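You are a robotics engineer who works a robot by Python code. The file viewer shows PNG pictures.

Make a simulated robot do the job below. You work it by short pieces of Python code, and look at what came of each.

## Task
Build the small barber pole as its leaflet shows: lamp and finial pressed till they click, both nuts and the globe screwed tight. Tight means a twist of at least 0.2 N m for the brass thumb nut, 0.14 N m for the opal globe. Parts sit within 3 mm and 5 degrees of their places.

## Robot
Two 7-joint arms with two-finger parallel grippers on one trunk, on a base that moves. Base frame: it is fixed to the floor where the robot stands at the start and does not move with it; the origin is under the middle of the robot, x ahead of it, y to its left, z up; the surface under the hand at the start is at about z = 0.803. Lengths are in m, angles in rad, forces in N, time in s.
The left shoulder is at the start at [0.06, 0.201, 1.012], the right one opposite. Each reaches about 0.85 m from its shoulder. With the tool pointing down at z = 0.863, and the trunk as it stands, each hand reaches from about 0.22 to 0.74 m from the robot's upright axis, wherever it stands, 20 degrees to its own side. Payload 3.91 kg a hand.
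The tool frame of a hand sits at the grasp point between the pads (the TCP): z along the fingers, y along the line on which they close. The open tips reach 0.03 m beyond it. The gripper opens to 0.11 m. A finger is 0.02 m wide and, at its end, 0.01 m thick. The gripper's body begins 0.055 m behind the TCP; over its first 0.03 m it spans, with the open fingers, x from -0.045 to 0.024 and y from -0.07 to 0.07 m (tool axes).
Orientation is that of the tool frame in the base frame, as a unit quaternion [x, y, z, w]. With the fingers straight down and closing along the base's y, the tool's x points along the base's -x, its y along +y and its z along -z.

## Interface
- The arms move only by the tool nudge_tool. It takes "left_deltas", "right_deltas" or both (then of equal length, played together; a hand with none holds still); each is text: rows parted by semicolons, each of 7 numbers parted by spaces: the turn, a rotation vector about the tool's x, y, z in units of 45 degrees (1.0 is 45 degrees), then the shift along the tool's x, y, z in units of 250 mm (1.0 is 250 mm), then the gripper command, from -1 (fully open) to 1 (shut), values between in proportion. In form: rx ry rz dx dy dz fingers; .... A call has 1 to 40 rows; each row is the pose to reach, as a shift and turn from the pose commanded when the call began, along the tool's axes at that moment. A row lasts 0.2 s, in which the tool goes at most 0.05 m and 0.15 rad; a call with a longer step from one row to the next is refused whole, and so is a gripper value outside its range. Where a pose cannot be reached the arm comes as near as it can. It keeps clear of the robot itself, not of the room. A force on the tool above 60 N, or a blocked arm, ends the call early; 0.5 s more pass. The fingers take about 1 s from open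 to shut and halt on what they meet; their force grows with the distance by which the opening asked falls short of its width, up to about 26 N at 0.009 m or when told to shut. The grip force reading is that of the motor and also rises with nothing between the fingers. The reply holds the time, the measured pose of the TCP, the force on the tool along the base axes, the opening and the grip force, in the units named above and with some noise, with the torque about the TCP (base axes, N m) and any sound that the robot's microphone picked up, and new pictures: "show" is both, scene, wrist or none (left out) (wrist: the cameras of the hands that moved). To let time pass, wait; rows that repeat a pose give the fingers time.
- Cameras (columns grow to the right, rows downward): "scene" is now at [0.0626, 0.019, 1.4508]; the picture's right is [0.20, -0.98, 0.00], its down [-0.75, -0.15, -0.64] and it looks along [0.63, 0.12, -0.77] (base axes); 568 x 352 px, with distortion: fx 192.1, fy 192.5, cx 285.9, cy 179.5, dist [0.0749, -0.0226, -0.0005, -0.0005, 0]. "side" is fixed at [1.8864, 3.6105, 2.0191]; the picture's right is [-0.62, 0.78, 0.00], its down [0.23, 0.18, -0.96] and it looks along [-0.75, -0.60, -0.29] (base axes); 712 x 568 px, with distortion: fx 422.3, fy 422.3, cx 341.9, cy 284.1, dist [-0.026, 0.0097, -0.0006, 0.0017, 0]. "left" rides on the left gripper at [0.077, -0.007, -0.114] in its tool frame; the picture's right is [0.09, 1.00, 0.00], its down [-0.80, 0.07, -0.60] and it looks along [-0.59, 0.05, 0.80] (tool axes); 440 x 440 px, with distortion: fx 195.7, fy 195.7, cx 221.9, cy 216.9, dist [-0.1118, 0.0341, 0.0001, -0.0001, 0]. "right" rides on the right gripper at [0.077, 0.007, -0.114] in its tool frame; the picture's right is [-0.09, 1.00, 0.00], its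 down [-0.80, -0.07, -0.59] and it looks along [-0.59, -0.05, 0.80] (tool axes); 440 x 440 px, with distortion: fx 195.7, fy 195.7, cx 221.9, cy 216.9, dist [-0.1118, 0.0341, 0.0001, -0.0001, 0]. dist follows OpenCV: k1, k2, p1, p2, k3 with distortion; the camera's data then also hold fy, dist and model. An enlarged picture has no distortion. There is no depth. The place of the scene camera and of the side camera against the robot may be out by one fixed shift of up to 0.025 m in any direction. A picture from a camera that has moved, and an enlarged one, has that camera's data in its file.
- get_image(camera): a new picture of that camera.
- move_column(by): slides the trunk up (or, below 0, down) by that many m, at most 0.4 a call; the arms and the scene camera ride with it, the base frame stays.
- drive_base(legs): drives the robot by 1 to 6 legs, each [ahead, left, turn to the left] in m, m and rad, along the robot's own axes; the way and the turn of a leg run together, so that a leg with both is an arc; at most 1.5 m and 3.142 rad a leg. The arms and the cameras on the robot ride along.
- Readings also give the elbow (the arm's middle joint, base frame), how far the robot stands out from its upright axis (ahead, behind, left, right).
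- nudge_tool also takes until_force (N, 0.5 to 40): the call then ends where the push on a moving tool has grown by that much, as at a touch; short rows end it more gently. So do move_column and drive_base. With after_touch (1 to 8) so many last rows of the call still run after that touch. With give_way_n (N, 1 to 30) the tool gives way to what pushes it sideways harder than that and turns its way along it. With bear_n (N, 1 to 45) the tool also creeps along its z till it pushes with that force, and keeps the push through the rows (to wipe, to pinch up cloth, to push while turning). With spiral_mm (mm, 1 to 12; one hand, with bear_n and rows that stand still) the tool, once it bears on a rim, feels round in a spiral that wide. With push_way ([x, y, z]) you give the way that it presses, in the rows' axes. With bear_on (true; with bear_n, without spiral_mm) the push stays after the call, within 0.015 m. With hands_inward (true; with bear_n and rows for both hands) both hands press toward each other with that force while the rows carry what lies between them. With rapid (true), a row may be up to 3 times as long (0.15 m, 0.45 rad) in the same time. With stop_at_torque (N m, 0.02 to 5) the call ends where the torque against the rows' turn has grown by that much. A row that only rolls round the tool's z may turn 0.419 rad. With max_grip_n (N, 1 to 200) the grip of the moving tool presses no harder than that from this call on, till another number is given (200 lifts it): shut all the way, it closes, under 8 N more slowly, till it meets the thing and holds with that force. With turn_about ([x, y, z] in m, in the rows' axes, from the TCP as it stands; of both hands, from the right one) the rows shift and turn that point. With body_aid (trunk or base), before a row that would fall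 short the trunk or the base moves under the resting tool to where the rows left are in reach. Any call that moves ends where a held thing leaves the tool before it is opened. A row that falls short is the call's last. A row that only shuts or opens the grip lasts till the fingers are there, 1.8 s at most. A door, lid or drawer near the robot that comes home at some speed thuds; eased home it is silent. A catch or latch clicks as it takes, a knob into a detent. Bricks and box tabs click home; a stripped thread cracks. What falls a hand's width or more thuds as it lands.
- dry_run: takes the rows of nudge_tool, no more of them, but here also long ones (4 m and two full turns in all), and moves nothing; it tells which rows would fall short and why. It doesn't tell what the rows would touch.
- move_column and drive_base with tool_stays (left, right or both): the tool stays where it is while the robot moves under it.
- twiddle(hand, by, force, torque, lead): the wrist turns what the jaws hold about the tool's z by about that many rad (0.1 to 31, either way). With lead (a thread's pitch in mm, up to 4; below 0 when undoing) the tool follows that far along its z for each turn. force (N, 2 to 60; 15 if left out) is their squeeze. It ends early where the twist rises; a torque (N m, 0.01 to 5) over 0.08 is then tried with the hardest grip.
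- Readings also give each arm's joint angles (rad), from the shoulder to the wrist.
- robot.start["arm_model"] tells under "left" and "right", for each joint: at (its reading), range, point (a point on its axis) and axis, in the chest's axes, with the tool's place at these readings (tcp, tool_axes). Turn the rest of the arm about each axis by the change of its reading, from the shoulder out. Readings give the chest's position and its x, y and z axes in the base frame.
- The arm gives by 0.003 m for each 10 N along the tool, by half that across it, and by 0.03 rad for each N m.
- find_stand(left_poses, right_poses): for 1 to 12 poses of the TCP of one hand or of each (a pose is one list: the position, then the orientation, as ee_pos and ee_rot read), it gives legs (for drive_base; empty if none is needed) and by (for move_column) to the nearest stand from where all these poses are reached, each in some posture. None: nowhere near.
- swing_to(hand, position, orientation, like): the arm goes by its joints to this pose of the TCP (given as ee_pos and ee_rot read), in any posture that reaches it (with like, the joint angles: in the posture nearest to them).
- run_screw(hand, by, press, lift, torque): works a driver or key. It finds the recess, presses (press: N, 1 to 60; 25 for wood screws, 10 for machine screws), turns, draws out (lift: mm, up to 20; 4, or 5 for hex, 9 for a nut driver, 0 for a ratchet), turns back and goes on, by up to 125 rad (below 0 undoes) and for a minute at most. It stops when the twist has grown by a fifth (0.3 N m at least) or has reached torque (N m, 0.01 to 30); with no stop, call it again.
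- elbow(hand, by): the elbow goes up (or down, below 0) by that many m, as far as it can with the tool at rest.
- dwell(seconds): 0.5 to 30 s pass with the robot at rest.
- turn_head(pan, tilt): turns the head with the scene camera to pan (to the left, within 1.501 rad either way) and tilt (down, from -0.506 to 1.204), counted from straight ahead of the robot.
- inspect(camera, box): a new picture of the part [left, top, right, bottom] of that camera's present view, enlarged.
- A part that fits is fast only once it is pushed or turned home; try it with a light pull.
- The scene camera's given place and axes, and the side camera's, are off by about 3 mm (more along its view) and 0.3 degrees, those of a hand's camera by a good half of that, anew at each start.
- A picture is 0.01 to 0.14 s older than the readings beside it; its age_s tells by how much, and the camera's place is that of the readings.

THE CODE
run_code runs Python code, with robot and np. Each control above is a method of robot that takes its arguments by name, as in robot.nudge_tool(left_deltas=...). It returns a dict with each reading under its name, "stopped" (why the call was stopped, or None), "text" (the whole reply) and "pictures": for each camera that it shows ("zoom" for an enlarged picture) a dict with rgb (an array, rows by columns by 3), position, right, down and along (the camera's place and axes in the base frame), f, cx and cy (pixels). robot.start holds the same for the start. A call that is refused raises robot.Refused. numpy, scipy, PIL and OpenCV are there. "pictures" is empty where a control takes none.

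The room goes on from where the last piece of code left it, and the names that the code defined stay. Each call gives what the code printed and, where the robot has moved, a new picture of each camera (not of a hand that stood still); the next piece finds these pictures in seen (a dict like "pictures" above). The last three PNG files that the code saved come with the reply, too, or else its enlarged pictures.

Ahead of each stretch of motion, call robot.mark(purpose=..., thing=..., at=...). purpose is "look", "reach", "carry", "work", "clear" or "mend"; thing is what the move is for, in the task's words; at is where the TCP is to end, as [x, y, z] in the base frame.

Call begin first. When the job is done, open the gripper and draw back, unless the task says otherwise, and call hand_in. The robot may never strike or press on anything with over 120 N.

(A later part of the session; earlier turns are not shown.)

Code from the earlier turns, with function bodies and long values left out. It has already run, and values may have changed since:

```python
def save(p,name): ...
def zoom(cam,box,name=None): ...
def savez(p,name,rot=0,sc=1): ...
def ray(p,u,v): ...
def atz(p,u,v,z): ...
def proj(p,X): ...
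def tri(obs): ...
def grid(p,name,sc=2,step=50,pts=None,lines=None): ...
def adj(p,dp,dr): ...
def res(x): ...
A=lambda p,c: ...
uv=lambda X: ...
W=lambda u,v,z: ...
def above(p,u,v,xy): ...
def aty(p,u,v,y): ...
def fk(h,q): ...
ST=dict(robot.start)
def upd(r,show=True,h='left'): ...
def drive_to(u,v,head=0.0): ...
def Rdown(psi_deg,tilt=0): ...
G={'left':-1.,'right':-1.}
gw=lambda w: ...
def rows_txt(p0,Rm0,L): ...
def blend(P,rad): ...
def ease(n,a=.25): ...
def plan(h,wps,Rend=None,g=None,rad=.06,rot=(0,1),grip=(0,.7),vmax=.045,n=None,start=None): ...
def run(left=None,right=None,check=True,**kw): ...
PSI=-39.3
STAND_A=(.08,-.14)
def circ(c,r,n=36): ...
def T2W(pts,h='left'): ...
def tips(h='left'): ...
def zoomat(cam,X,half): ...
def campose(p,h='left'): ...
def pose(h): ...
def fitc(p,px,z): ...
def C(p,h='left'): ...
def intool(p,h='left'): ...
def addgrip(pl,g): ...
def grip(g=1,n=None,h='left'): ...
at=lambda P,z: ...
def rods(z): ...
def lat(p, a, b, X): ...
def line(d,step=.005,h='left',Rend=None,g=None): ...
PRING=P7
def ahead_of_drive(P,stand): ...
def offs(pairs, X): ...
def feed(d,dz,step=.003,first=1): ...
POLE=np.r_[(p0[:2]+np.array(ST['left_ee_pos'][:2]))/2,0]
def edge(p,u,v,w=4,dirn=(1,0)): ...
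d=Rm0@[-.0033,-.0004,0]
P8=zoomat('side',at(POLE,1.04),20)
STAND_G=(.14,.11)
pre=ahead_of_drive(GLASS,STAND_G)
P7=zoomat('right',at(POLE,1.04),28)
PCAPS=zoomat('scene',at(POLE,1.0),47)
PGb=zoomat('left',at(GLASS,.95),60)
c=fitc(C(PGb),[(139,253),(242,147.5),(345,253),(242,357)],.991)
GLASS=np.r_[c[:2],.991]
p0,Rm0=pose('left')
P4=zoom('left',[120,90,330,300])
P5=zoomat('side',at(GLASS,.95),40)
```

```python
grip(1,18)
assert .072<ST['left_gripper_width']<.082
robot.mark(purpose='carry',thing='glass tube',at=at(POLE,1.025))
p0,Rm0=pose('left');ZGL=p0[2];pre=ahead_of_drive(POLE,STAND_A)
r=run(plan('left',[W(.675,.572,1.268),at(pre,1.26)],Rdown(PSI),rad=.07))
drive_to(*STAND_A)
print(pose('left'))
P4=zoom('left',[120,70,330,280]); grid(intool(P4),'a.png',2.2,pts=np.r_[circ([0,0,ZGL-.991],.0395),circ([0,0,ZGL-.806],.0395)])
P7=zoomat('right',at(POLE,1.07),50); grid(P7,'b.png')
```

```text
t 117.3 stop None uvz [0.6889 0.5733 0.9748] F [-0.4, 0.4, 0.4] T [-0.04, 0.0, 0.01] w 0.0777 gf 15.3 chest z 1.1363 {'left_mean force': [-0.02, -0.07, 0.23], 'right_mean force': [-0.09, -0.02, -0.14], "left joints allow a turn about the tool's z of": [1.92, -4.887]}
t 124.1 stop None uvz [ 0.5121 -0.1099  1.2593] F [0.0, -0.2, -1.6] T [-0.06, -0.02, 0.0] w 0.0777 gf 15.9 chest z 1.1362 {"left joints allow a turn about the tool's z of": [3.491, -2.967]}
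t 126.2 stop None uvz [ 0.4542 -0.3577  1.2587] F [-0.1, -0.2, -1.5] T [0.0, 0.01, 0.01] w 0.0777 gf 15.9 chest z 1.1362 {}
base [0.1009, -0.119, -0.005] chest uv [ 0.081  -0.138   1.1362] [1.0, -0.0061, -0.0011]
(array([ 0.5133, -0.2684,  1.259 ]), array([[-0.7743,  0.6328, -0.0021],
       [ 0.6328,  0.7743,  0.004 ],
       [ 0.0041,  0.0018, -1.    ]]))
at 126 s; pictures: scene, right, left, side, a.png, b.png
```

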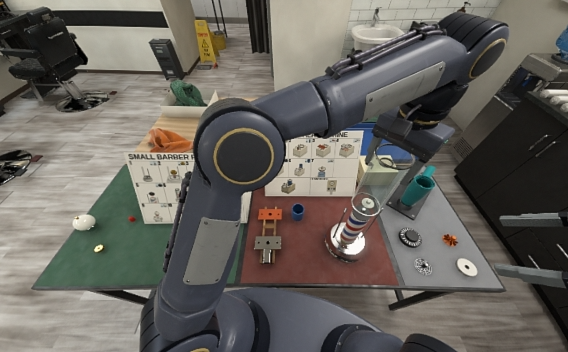

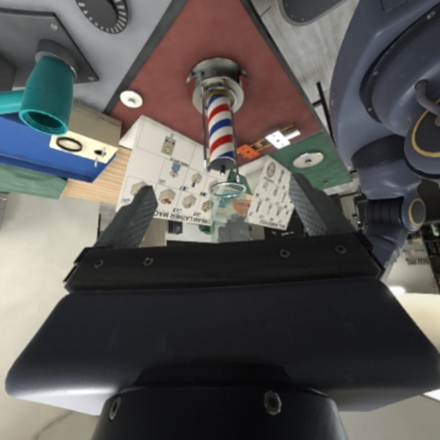

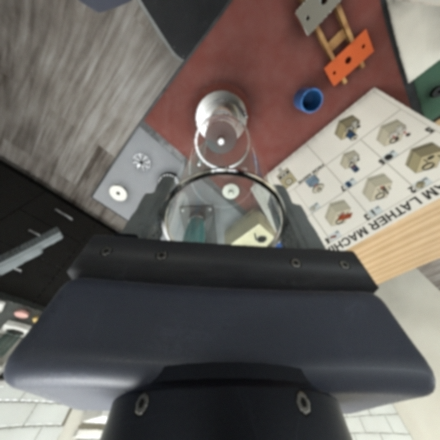

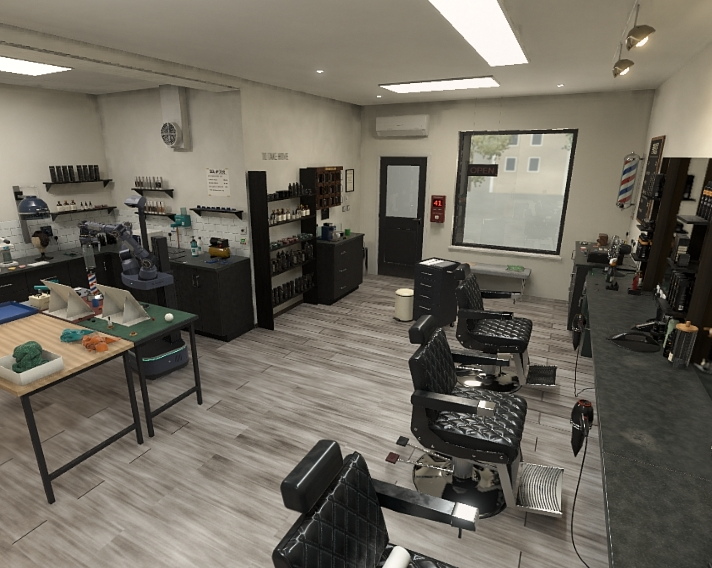

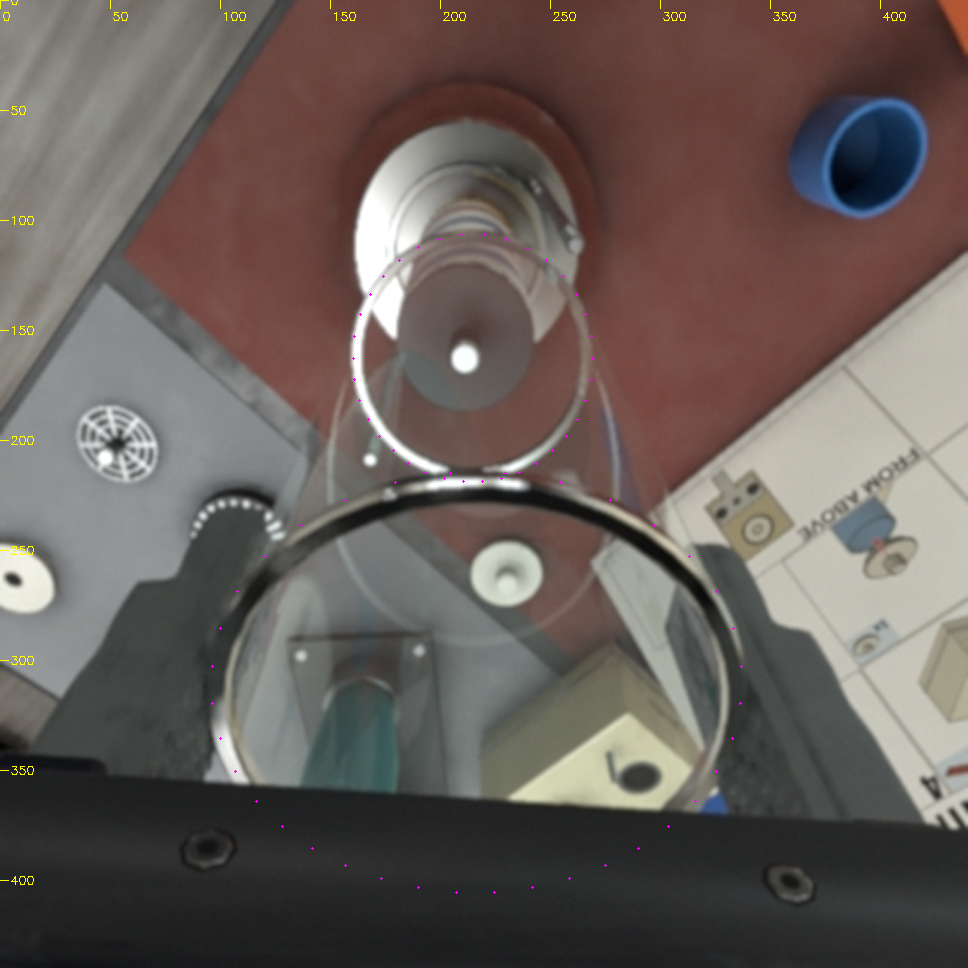

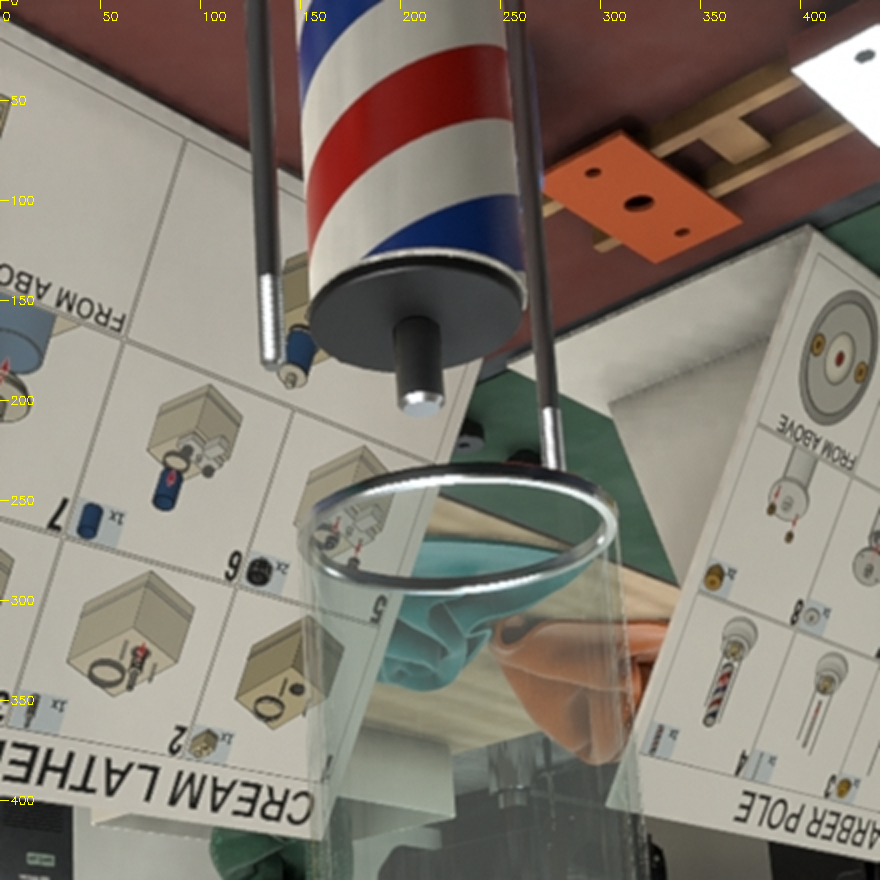

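```python
p0,Rm0=pose('left')
t=lat(P7,edge(P7,153.5,115),(263,148),POLE);h=lat(P7,(151.5,270),(309,259),POLE);print(t,h)
pin=atz(C(P4),211.3,162.5,1.057);gb=fitc(C(P4),[(159.5,161),(269,163),(214,105),(180,205),(247,205)],p0[2]-(ZGL-.806));print(pin,gb,POLE)
ny=(Rm0@[0,1,0])[:2]
d=np.r_[np.linalg.solve(np.array([ny,t[2]]),[(pin[:2]-gb[:2])@ny,t[0]-h[0]]),0];print(d,p0+d)
foot=p0+d+Rm0@[0,0,.169];print('foot',foot)
tg=(foot+POLE)/2
r=run(plan('left',[at(tg,1.243),at(tg,1.045)],Rdown(PSI),vmax=.022,rad=.006,rot=(0,.1)))
print(pose('left'))
P6=zoomat('left',at(POLE,.87),37); grid(C(P6),'a.png')
P7=zoomat('right',at(POLE,.875),28); grid(P7,'b.png')
P8=zoomat('side',at(POLE,.96),30); grid(A(P8,1),'c.png',1.5)
```

```text
(np.float64(-0.00178), np.float64(0.02716), array([-0.8753,  0.4836])) (np.float64(0.00484), np.float64(0.03832), array([-0.8753,  0.4836]))
[ 0.5162 -0.2728  1.057 ] [ 0.5119 -0.2674  0.0393] [ 0.5142 -0.2708  0.    ]
[ 0.0045 -0.0056  0.    ] [ 0.5178 -0.274   1.259 ]
foot [ 0.5175 -0.2733  1.09  ]
t 129.2 stop None uvz [ 0.4546 -0.361   1.0454] F [-0.8, -0.2, -1.3] T [0.01, 0.02, 0.0] w 0.0777 gf 15.4 chest z 1.1362 {"left joints allow a turn about the tool's z of": [3.665, -3.491]}
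(array([ 0.5143, -0.2719,  1.0459]), array([[-0.7743,  0.6328, -0.002 ],
       [ 0.6328,  0.7743,  0.0011],
       [ 0.0022, -0.0005, -1.    ]]))
at 129 s; pictures: scene, left, side, a.png, b.png, c.png
```

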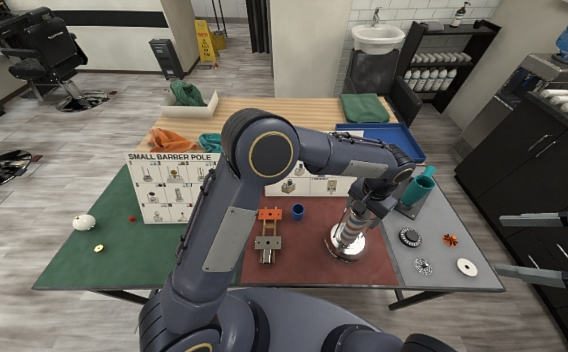

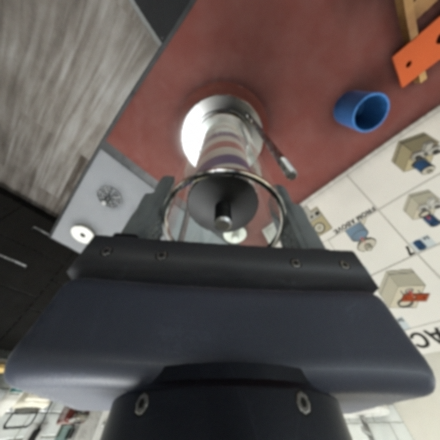

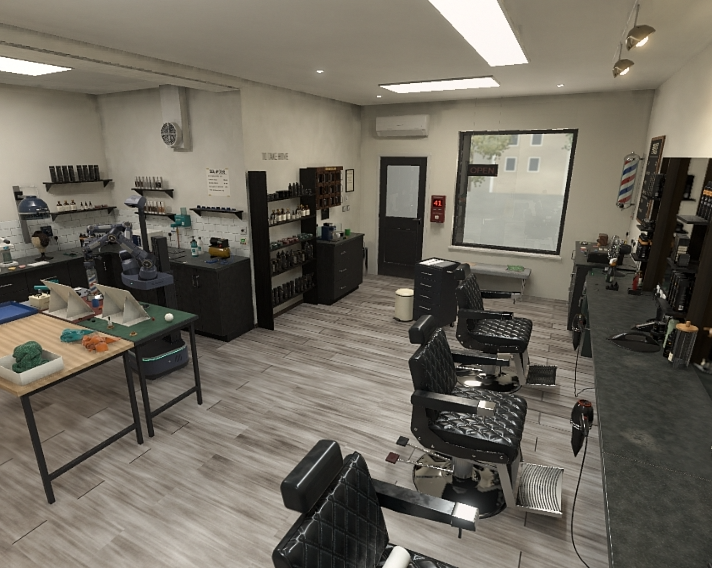

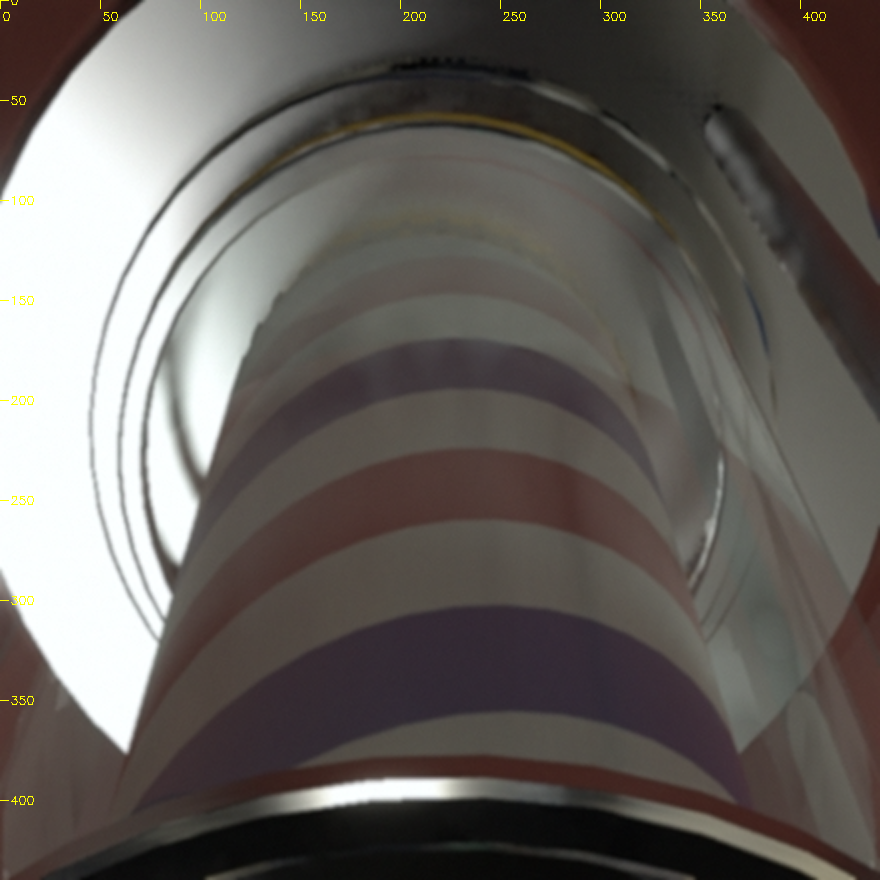

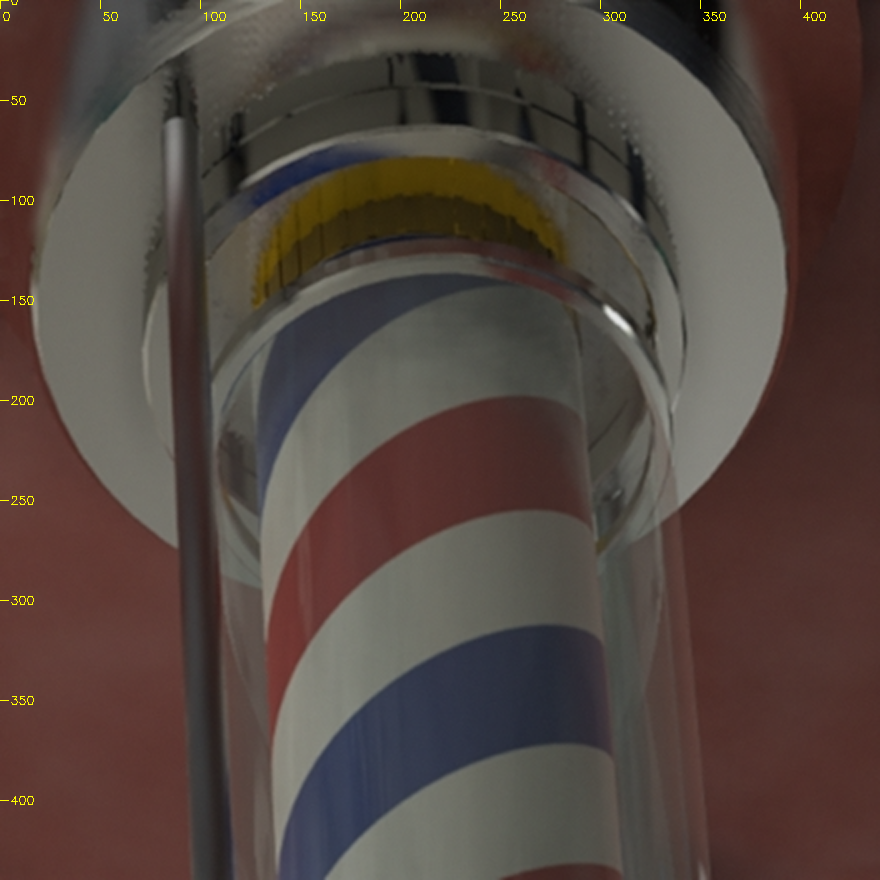

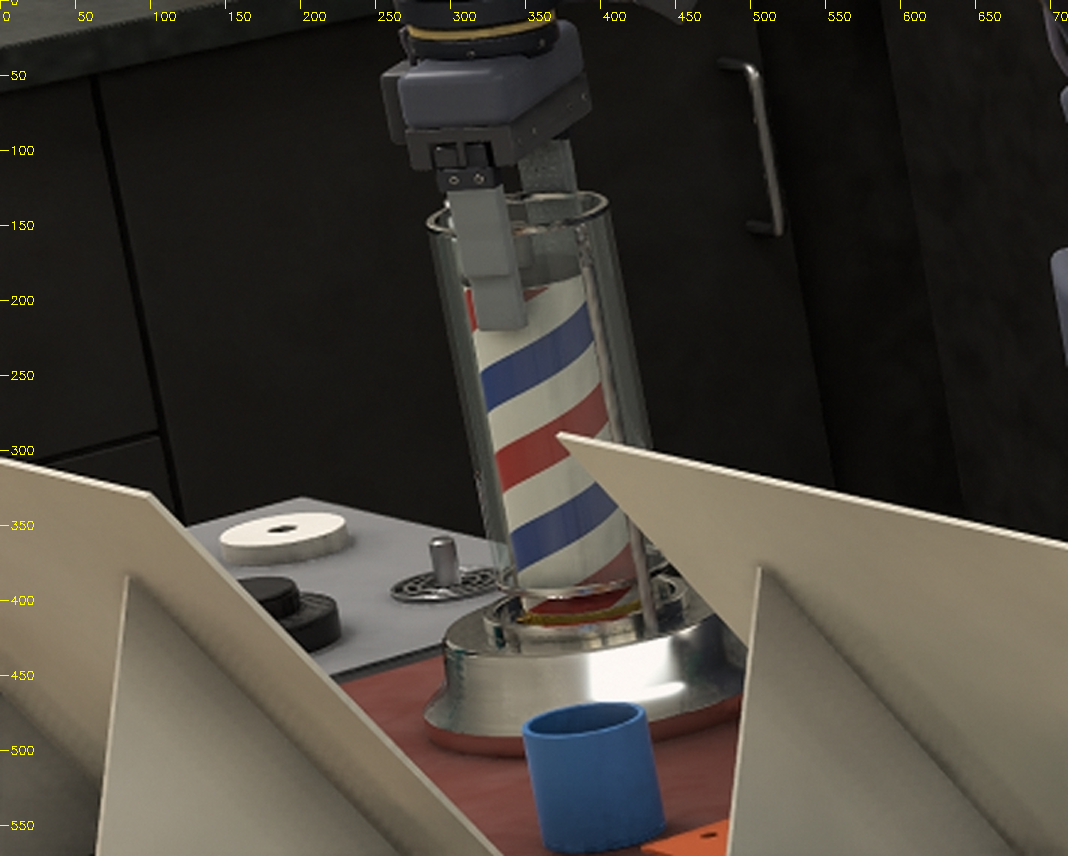

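```python
p0,Rm0=pose('left');q=intool(P6)
t=lat(P7,(71,178),(343,167),POLE);h=lat(P7,(109,228),(327,218),POLE);print(t,h)
cr=fitc(q,[(45,215),(388,215),(216,37),(79,319),(353,321)],p0[2]-.864);cg=fitc(q,[(72,230),(361,230),(216,78),(87,295),(345,296)],.166);print(cr,cg)
d=np.r_[np.linalg.solve(np.array([(Rm0@[0,1,0])[:2],t[2]]),[cr[1]-cg[1],t[0]-h[0]]),0];print(d,Rm0.T@d)
r=run(feed(d,.028,.002,first=2),until_force=3.5)
print(pose('left')[0])
P6=zoomat('left',at(POLE,.87),37); grid(C(P6),'a.png')
P7=zoomat('right',at(POLE,.875),28); grid(P7,'b.png')
P8=zoomat('side',at(POLE,.96),30); grid(A(P8,1),'c.png',1.5)
```

```text
(np.float64(-0.00264), np.float64(0.04513), array([-0.8749,  0.4843])) (np.float64(-3e-05), np.float64(0.03589), array([-0.8749,  0.4843]))
[-0.0005 -0.0001  0.0443] [ 0.0017 -0.0004  0.0357]
[ 0.0022 -0.0014  0.    ] [-0.0026  0.0003 -0.    ]
t 131.6 stop stopped in row 9 (left hand): the force on the tool changed by as much as was asked; the commanded pose now lies on the row's line, as far along as the tool got uvz [ 0.4573 -0.3636  1.0325] F [-0.1, 1.2, -0.8] T [-0.01, -0.05, 0.02] w 0.0777 gf 15.9 chest z 1.1362 {"left joints allow a turn about the tool's z of": [3.665, -3.491], 'stopped in row 9 (left hand)': "the force on the tool changed by as much as was asked; the commanded pose now lies on the row's line, as far along as the tool got"}
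[ 0.5181 -0.2728  1.0316]
at 132 s; pictures: scene, left, side, a.png, b.png, c.png
```

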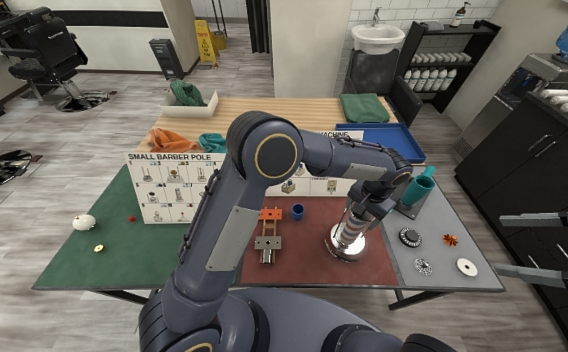

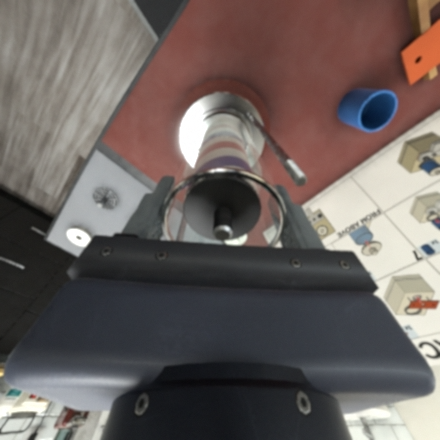

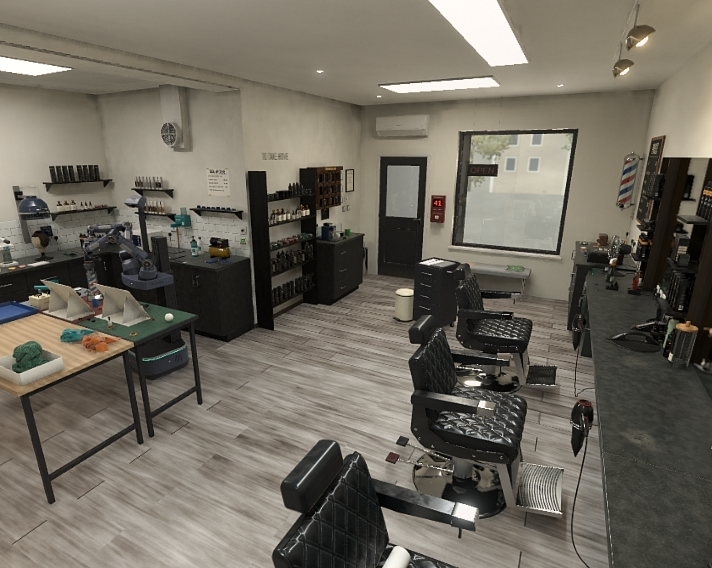

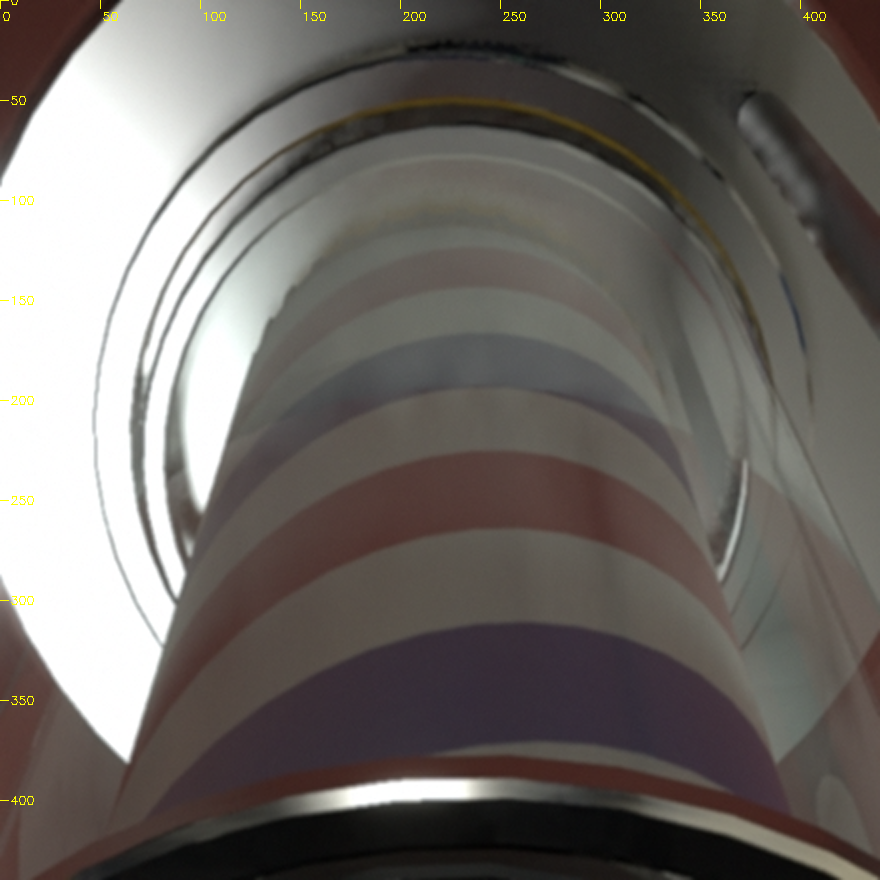

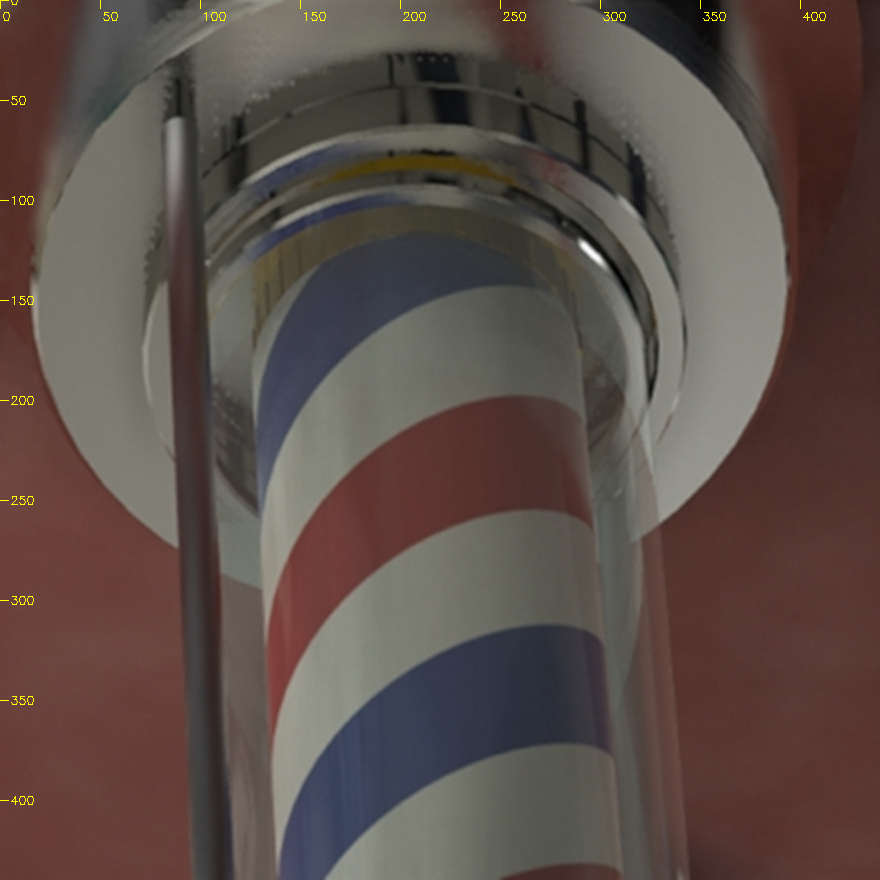

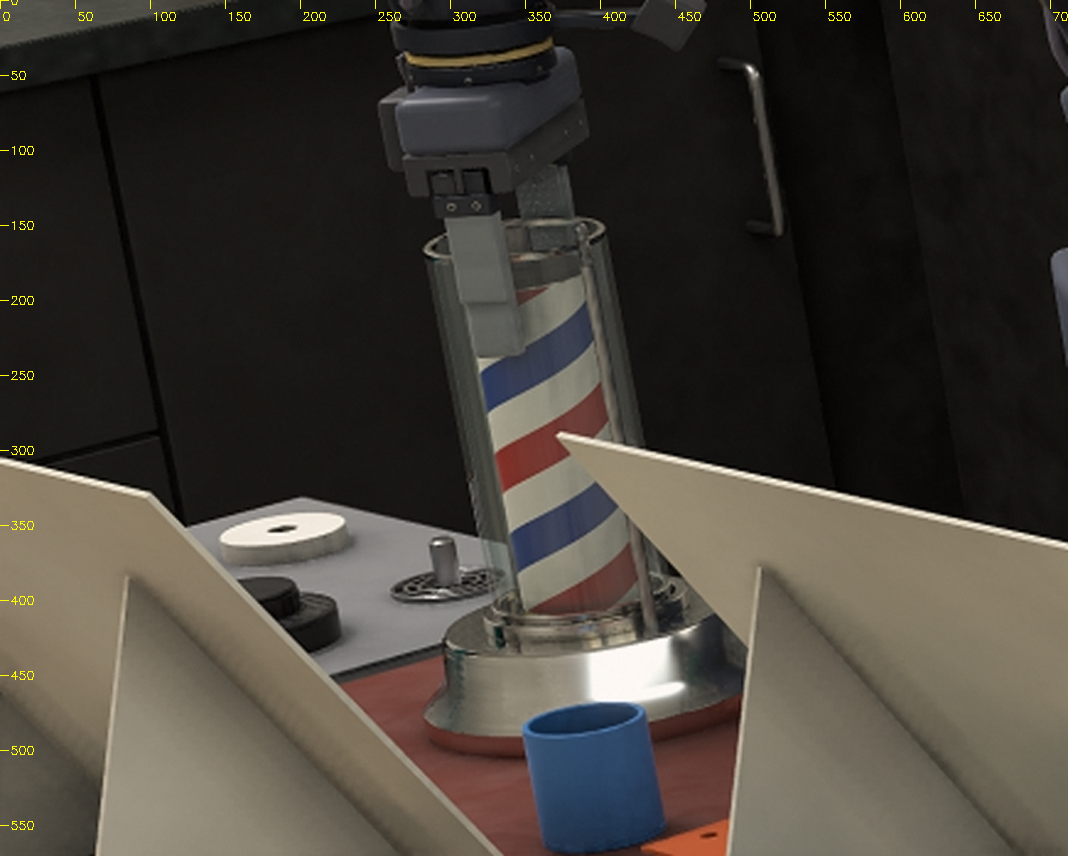

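```python
p0,Rm0=pose('left');q=intool(P6)
cr=fitc(q,[(47.5,213),(406,213),(227,28),(81,322),(371,323)],.169);cg=fitc(q,[(83,230),(373,230),(228,78),(95,285),(360,290)],.166);print(cr,cg,cr-cg)
print(lat(P7,(71,178),(343,167),POLE),lat(P7,(324,195),(324,195),POLE),lat(P7,(334,300),(334,300),POLE),lat(P7,(345,430),(345,430),POLE))
Pz=zoomat('scene',at(POLE,.87),30); grid(Pz,'a.png')
Pz2=zoom('left',[150,150,300,300]); grid(intool(Pz2),'b.png',pts=np.r_[circ([0,0,ZGL-.991],.0395),circ([0,0,p0[2]-1.037],.0265)])
print(Rm0)
```

```text
[ 0.0026 -0.0008  0.0444] [ 0.0017 -0.0003  0.0357] [ 0.001  -0.0005  0.0086]
(np.float64(-0.00274), np.float64(0.04513), array([-0.875 ,  0.4841])) (np.float64(0.03549), np.float64(0.0), array([-0.875 ,  0.4841])) (np.float64(0.0358), np.float64(0.0), array([-0.875 ,  0.4841])) (np.float64(0.03573), np.float64(0.0), array([-0.875 ,  0.4841]))
[[-0.7751  0.6319 -0.0011]
 [ 0.6319  0.7751  0.0019]
 [ 0.0021  0.0008 -1.    ]]
at 132 s; pictures: a.png, b.png
```

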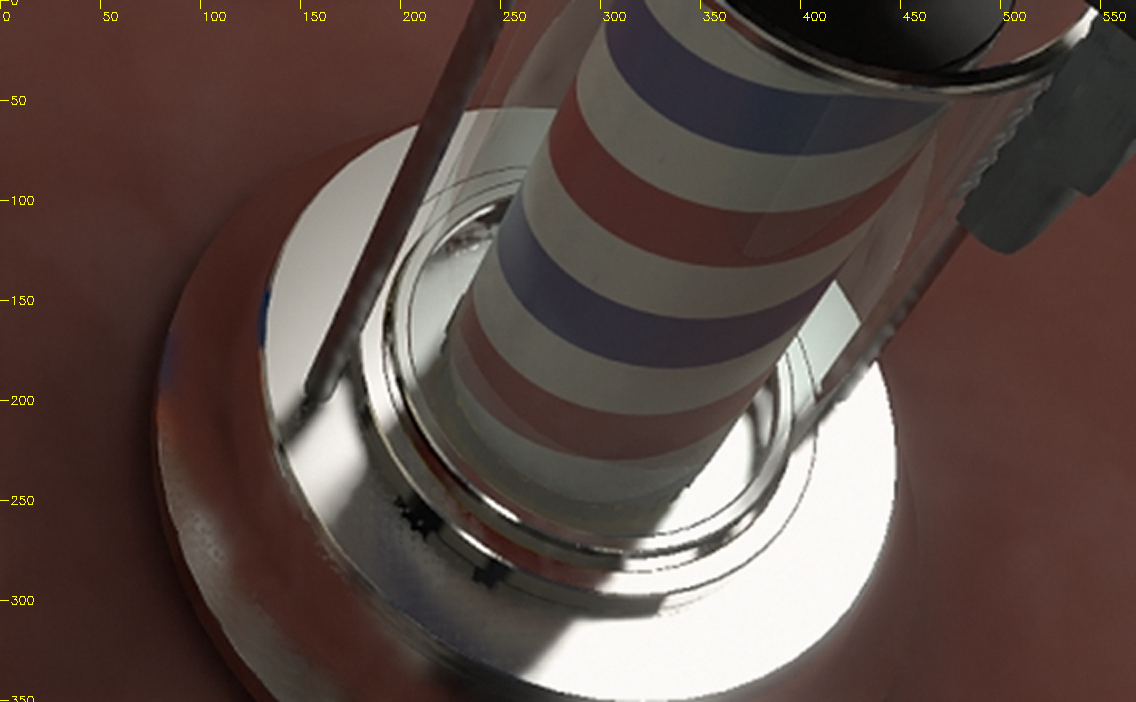

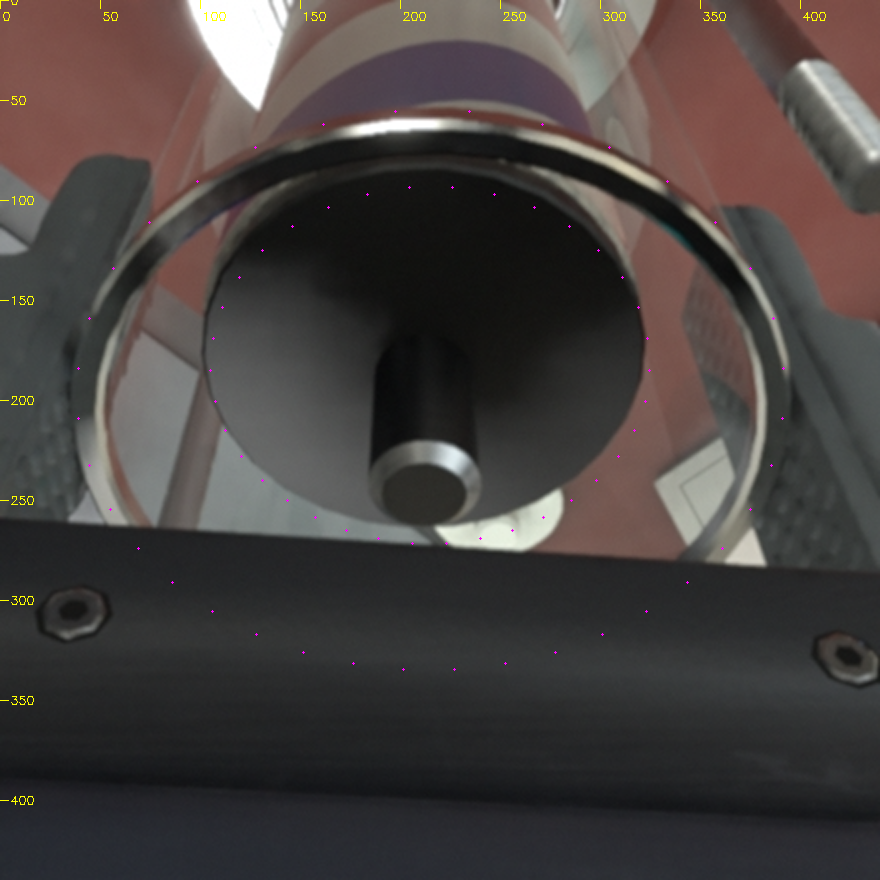

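```python
d=Rm0@[.0011,-.0005,0];d[2]=0
pl=feed(d,.014,.0015);pl[2].insert(0,(pl[0]+d,pl[1],G['left']))
r=run(pl,until_force=3.5)
print(pose('left')[0])
P6=zoomat('left',at(POLE,.87),37); grid(C(P6),'a.png')
P7=zoomat('right',at(POLE,.875),28); grid(P7,'b.png')
P8=zoomat('side',at(POLE,.96),30); grid(A(P8,1),'c.png',1.5)
```

```text
t 132.9 stop stopped in row 4 (left hand): the force on the tool changed by as much as was asked; the commanded pose now lies on the row's line, as far along as the tool got uvz [ 0.4567 -0.3635  1.0314] F [0.7, -0.4, -1.5] T [0.02, 0.01, 0.01] w 0.0777 gf 15.9 chest z 1.1361 {"left joints allow a turn about the tool's z of": [3.665, -3.491], 'stopped in row 4 (left hand)': "the force on the tool changed by as much as was asked; the commanded pose now lies on the row's line, as far along as the tool got"}
[ 0.5167 -0.2723  1.0314]
at 133 s; pictures: scene, side, a.png, b.png, c.png
```

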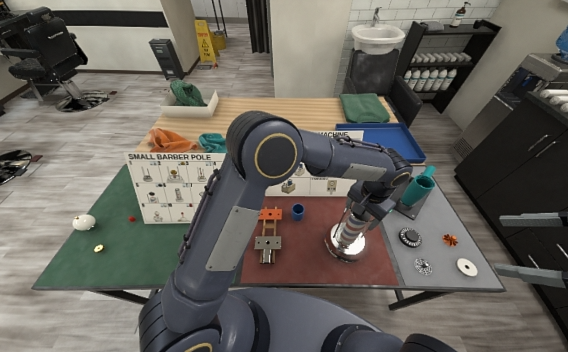

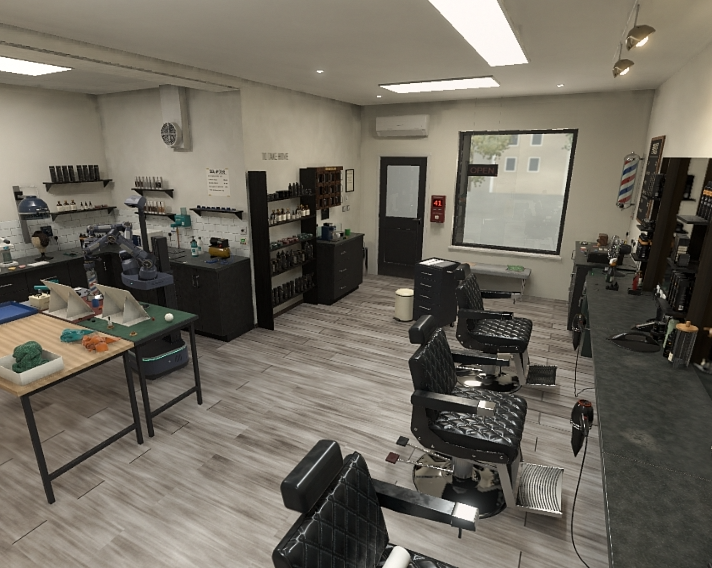

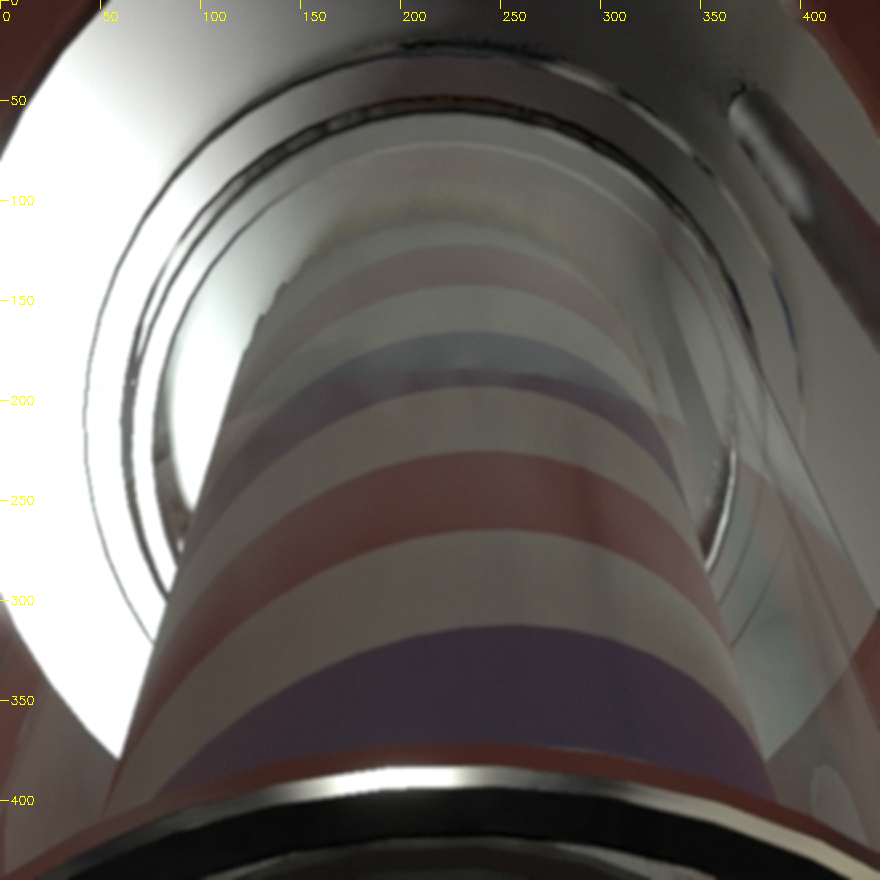

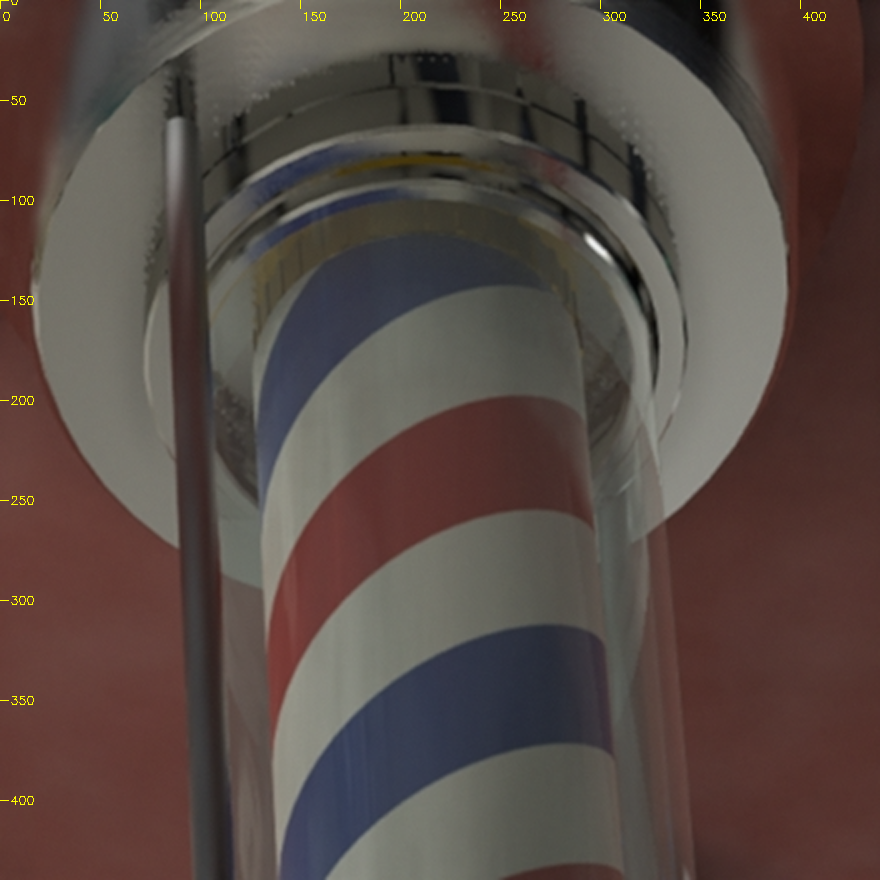

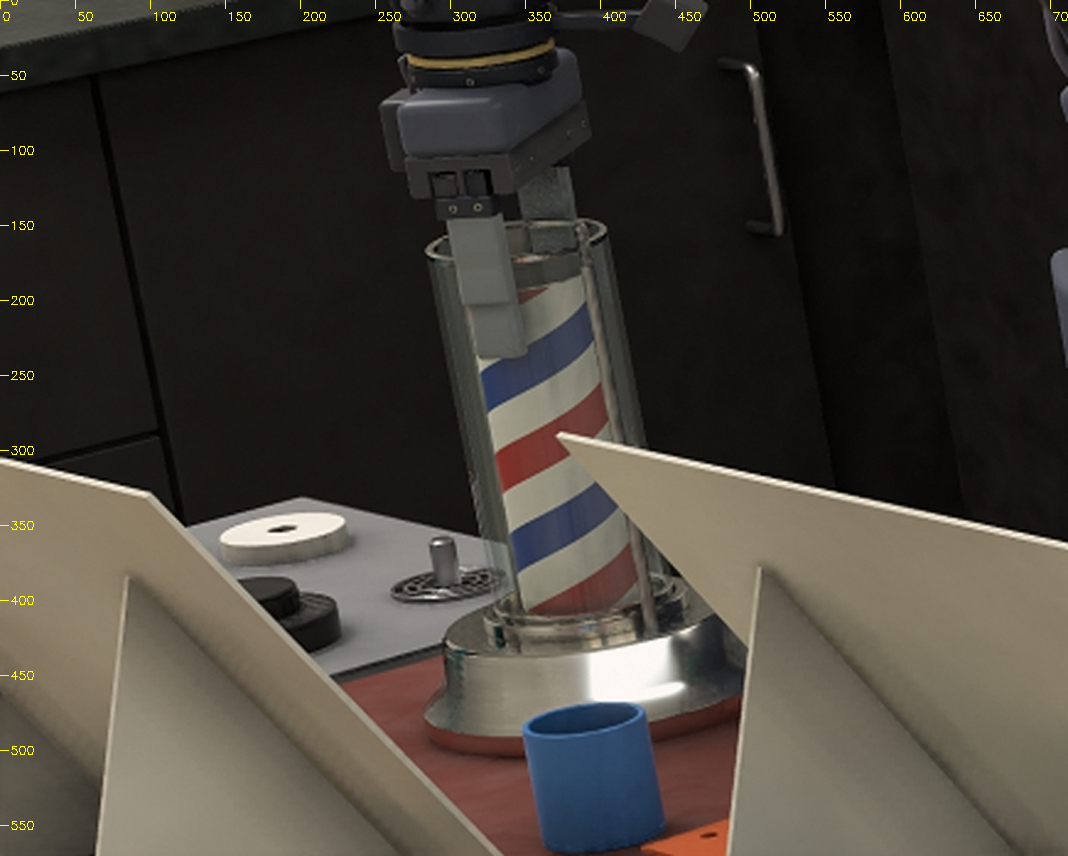

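```python
Pz=zoomat('right',at(POLE+np.array([-.02,-.035,0]),.862),14); grid(Pz,'a.png',2.2)
Pz2=zoomat('side',at(POLE,.865),9); grid(Pz2,'b.png',1.5)
Pz3=zoomat('scene',at(POLE,.865),18); grid(Pz3,'c.png',2)
def zr(p,u,v,r,X):
    o,d=ray(p,u,v);D=np.linalg.norm((X-o)[:2]);return o[2]+d[2]*(D-r)/np.linalg.norm(d[:2])
for n,r_,v in[('rim foot',.045,43),('rim top out',.045,62),('rim top in',.0403,78),('gear bottom',.027,96),('gear top',.027,116),('glass bottom',.039,83),('glass ring top',.039,90),('glass ring in',.0357,99)]:
    print(n,zr(P7,212,v,r_,POLE))
for n,r_,v in[('deck near',.063,56),('deck far',-.063,296),('rim foot',.045,98.5),('rim top near',.045,113.5),('rim top far',-.045,282.5),('rim in near',.0403,125.5),('rim in far',-.0403,275.5),('gear bottom',.027,139),('gear top',.027,152.5),('hub near',.023,184),('hub far',-.023,269.5),('post near',.0118,215.5),('post far',-.0118,259)]:
    print(n,zr(PRING,220,v,r_,POLE))
```

```text
rim foot 0.8528671658874232
rim top out 0.8599536725281567
rim top in 0.8606514441641674
gear bottom 0.8528319167040822
gear top 0.86051891600829
glass bottom 0.8610819812955379
glass ring top 0.8637024174291154
glass ring in 0.8634658763919638
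deck near 0.852671601259053
deck far 0.8516642917404572
rim foot 0.852340676865394
rim top near 0.8597872999749037
rim top far 0.8596573761061748
rim in near 0.8604995146328629
rim in far 0.8598715913762889
gear bottom 0.8527371736352645
gear top 0.8596440366710567
hub near 0.871472873476441
hub far 0.8721439741239718
post near 0.8763320348787391
post far 0.8767051106875143
at 133 s; pictures: a.png, b.png, c.png
```

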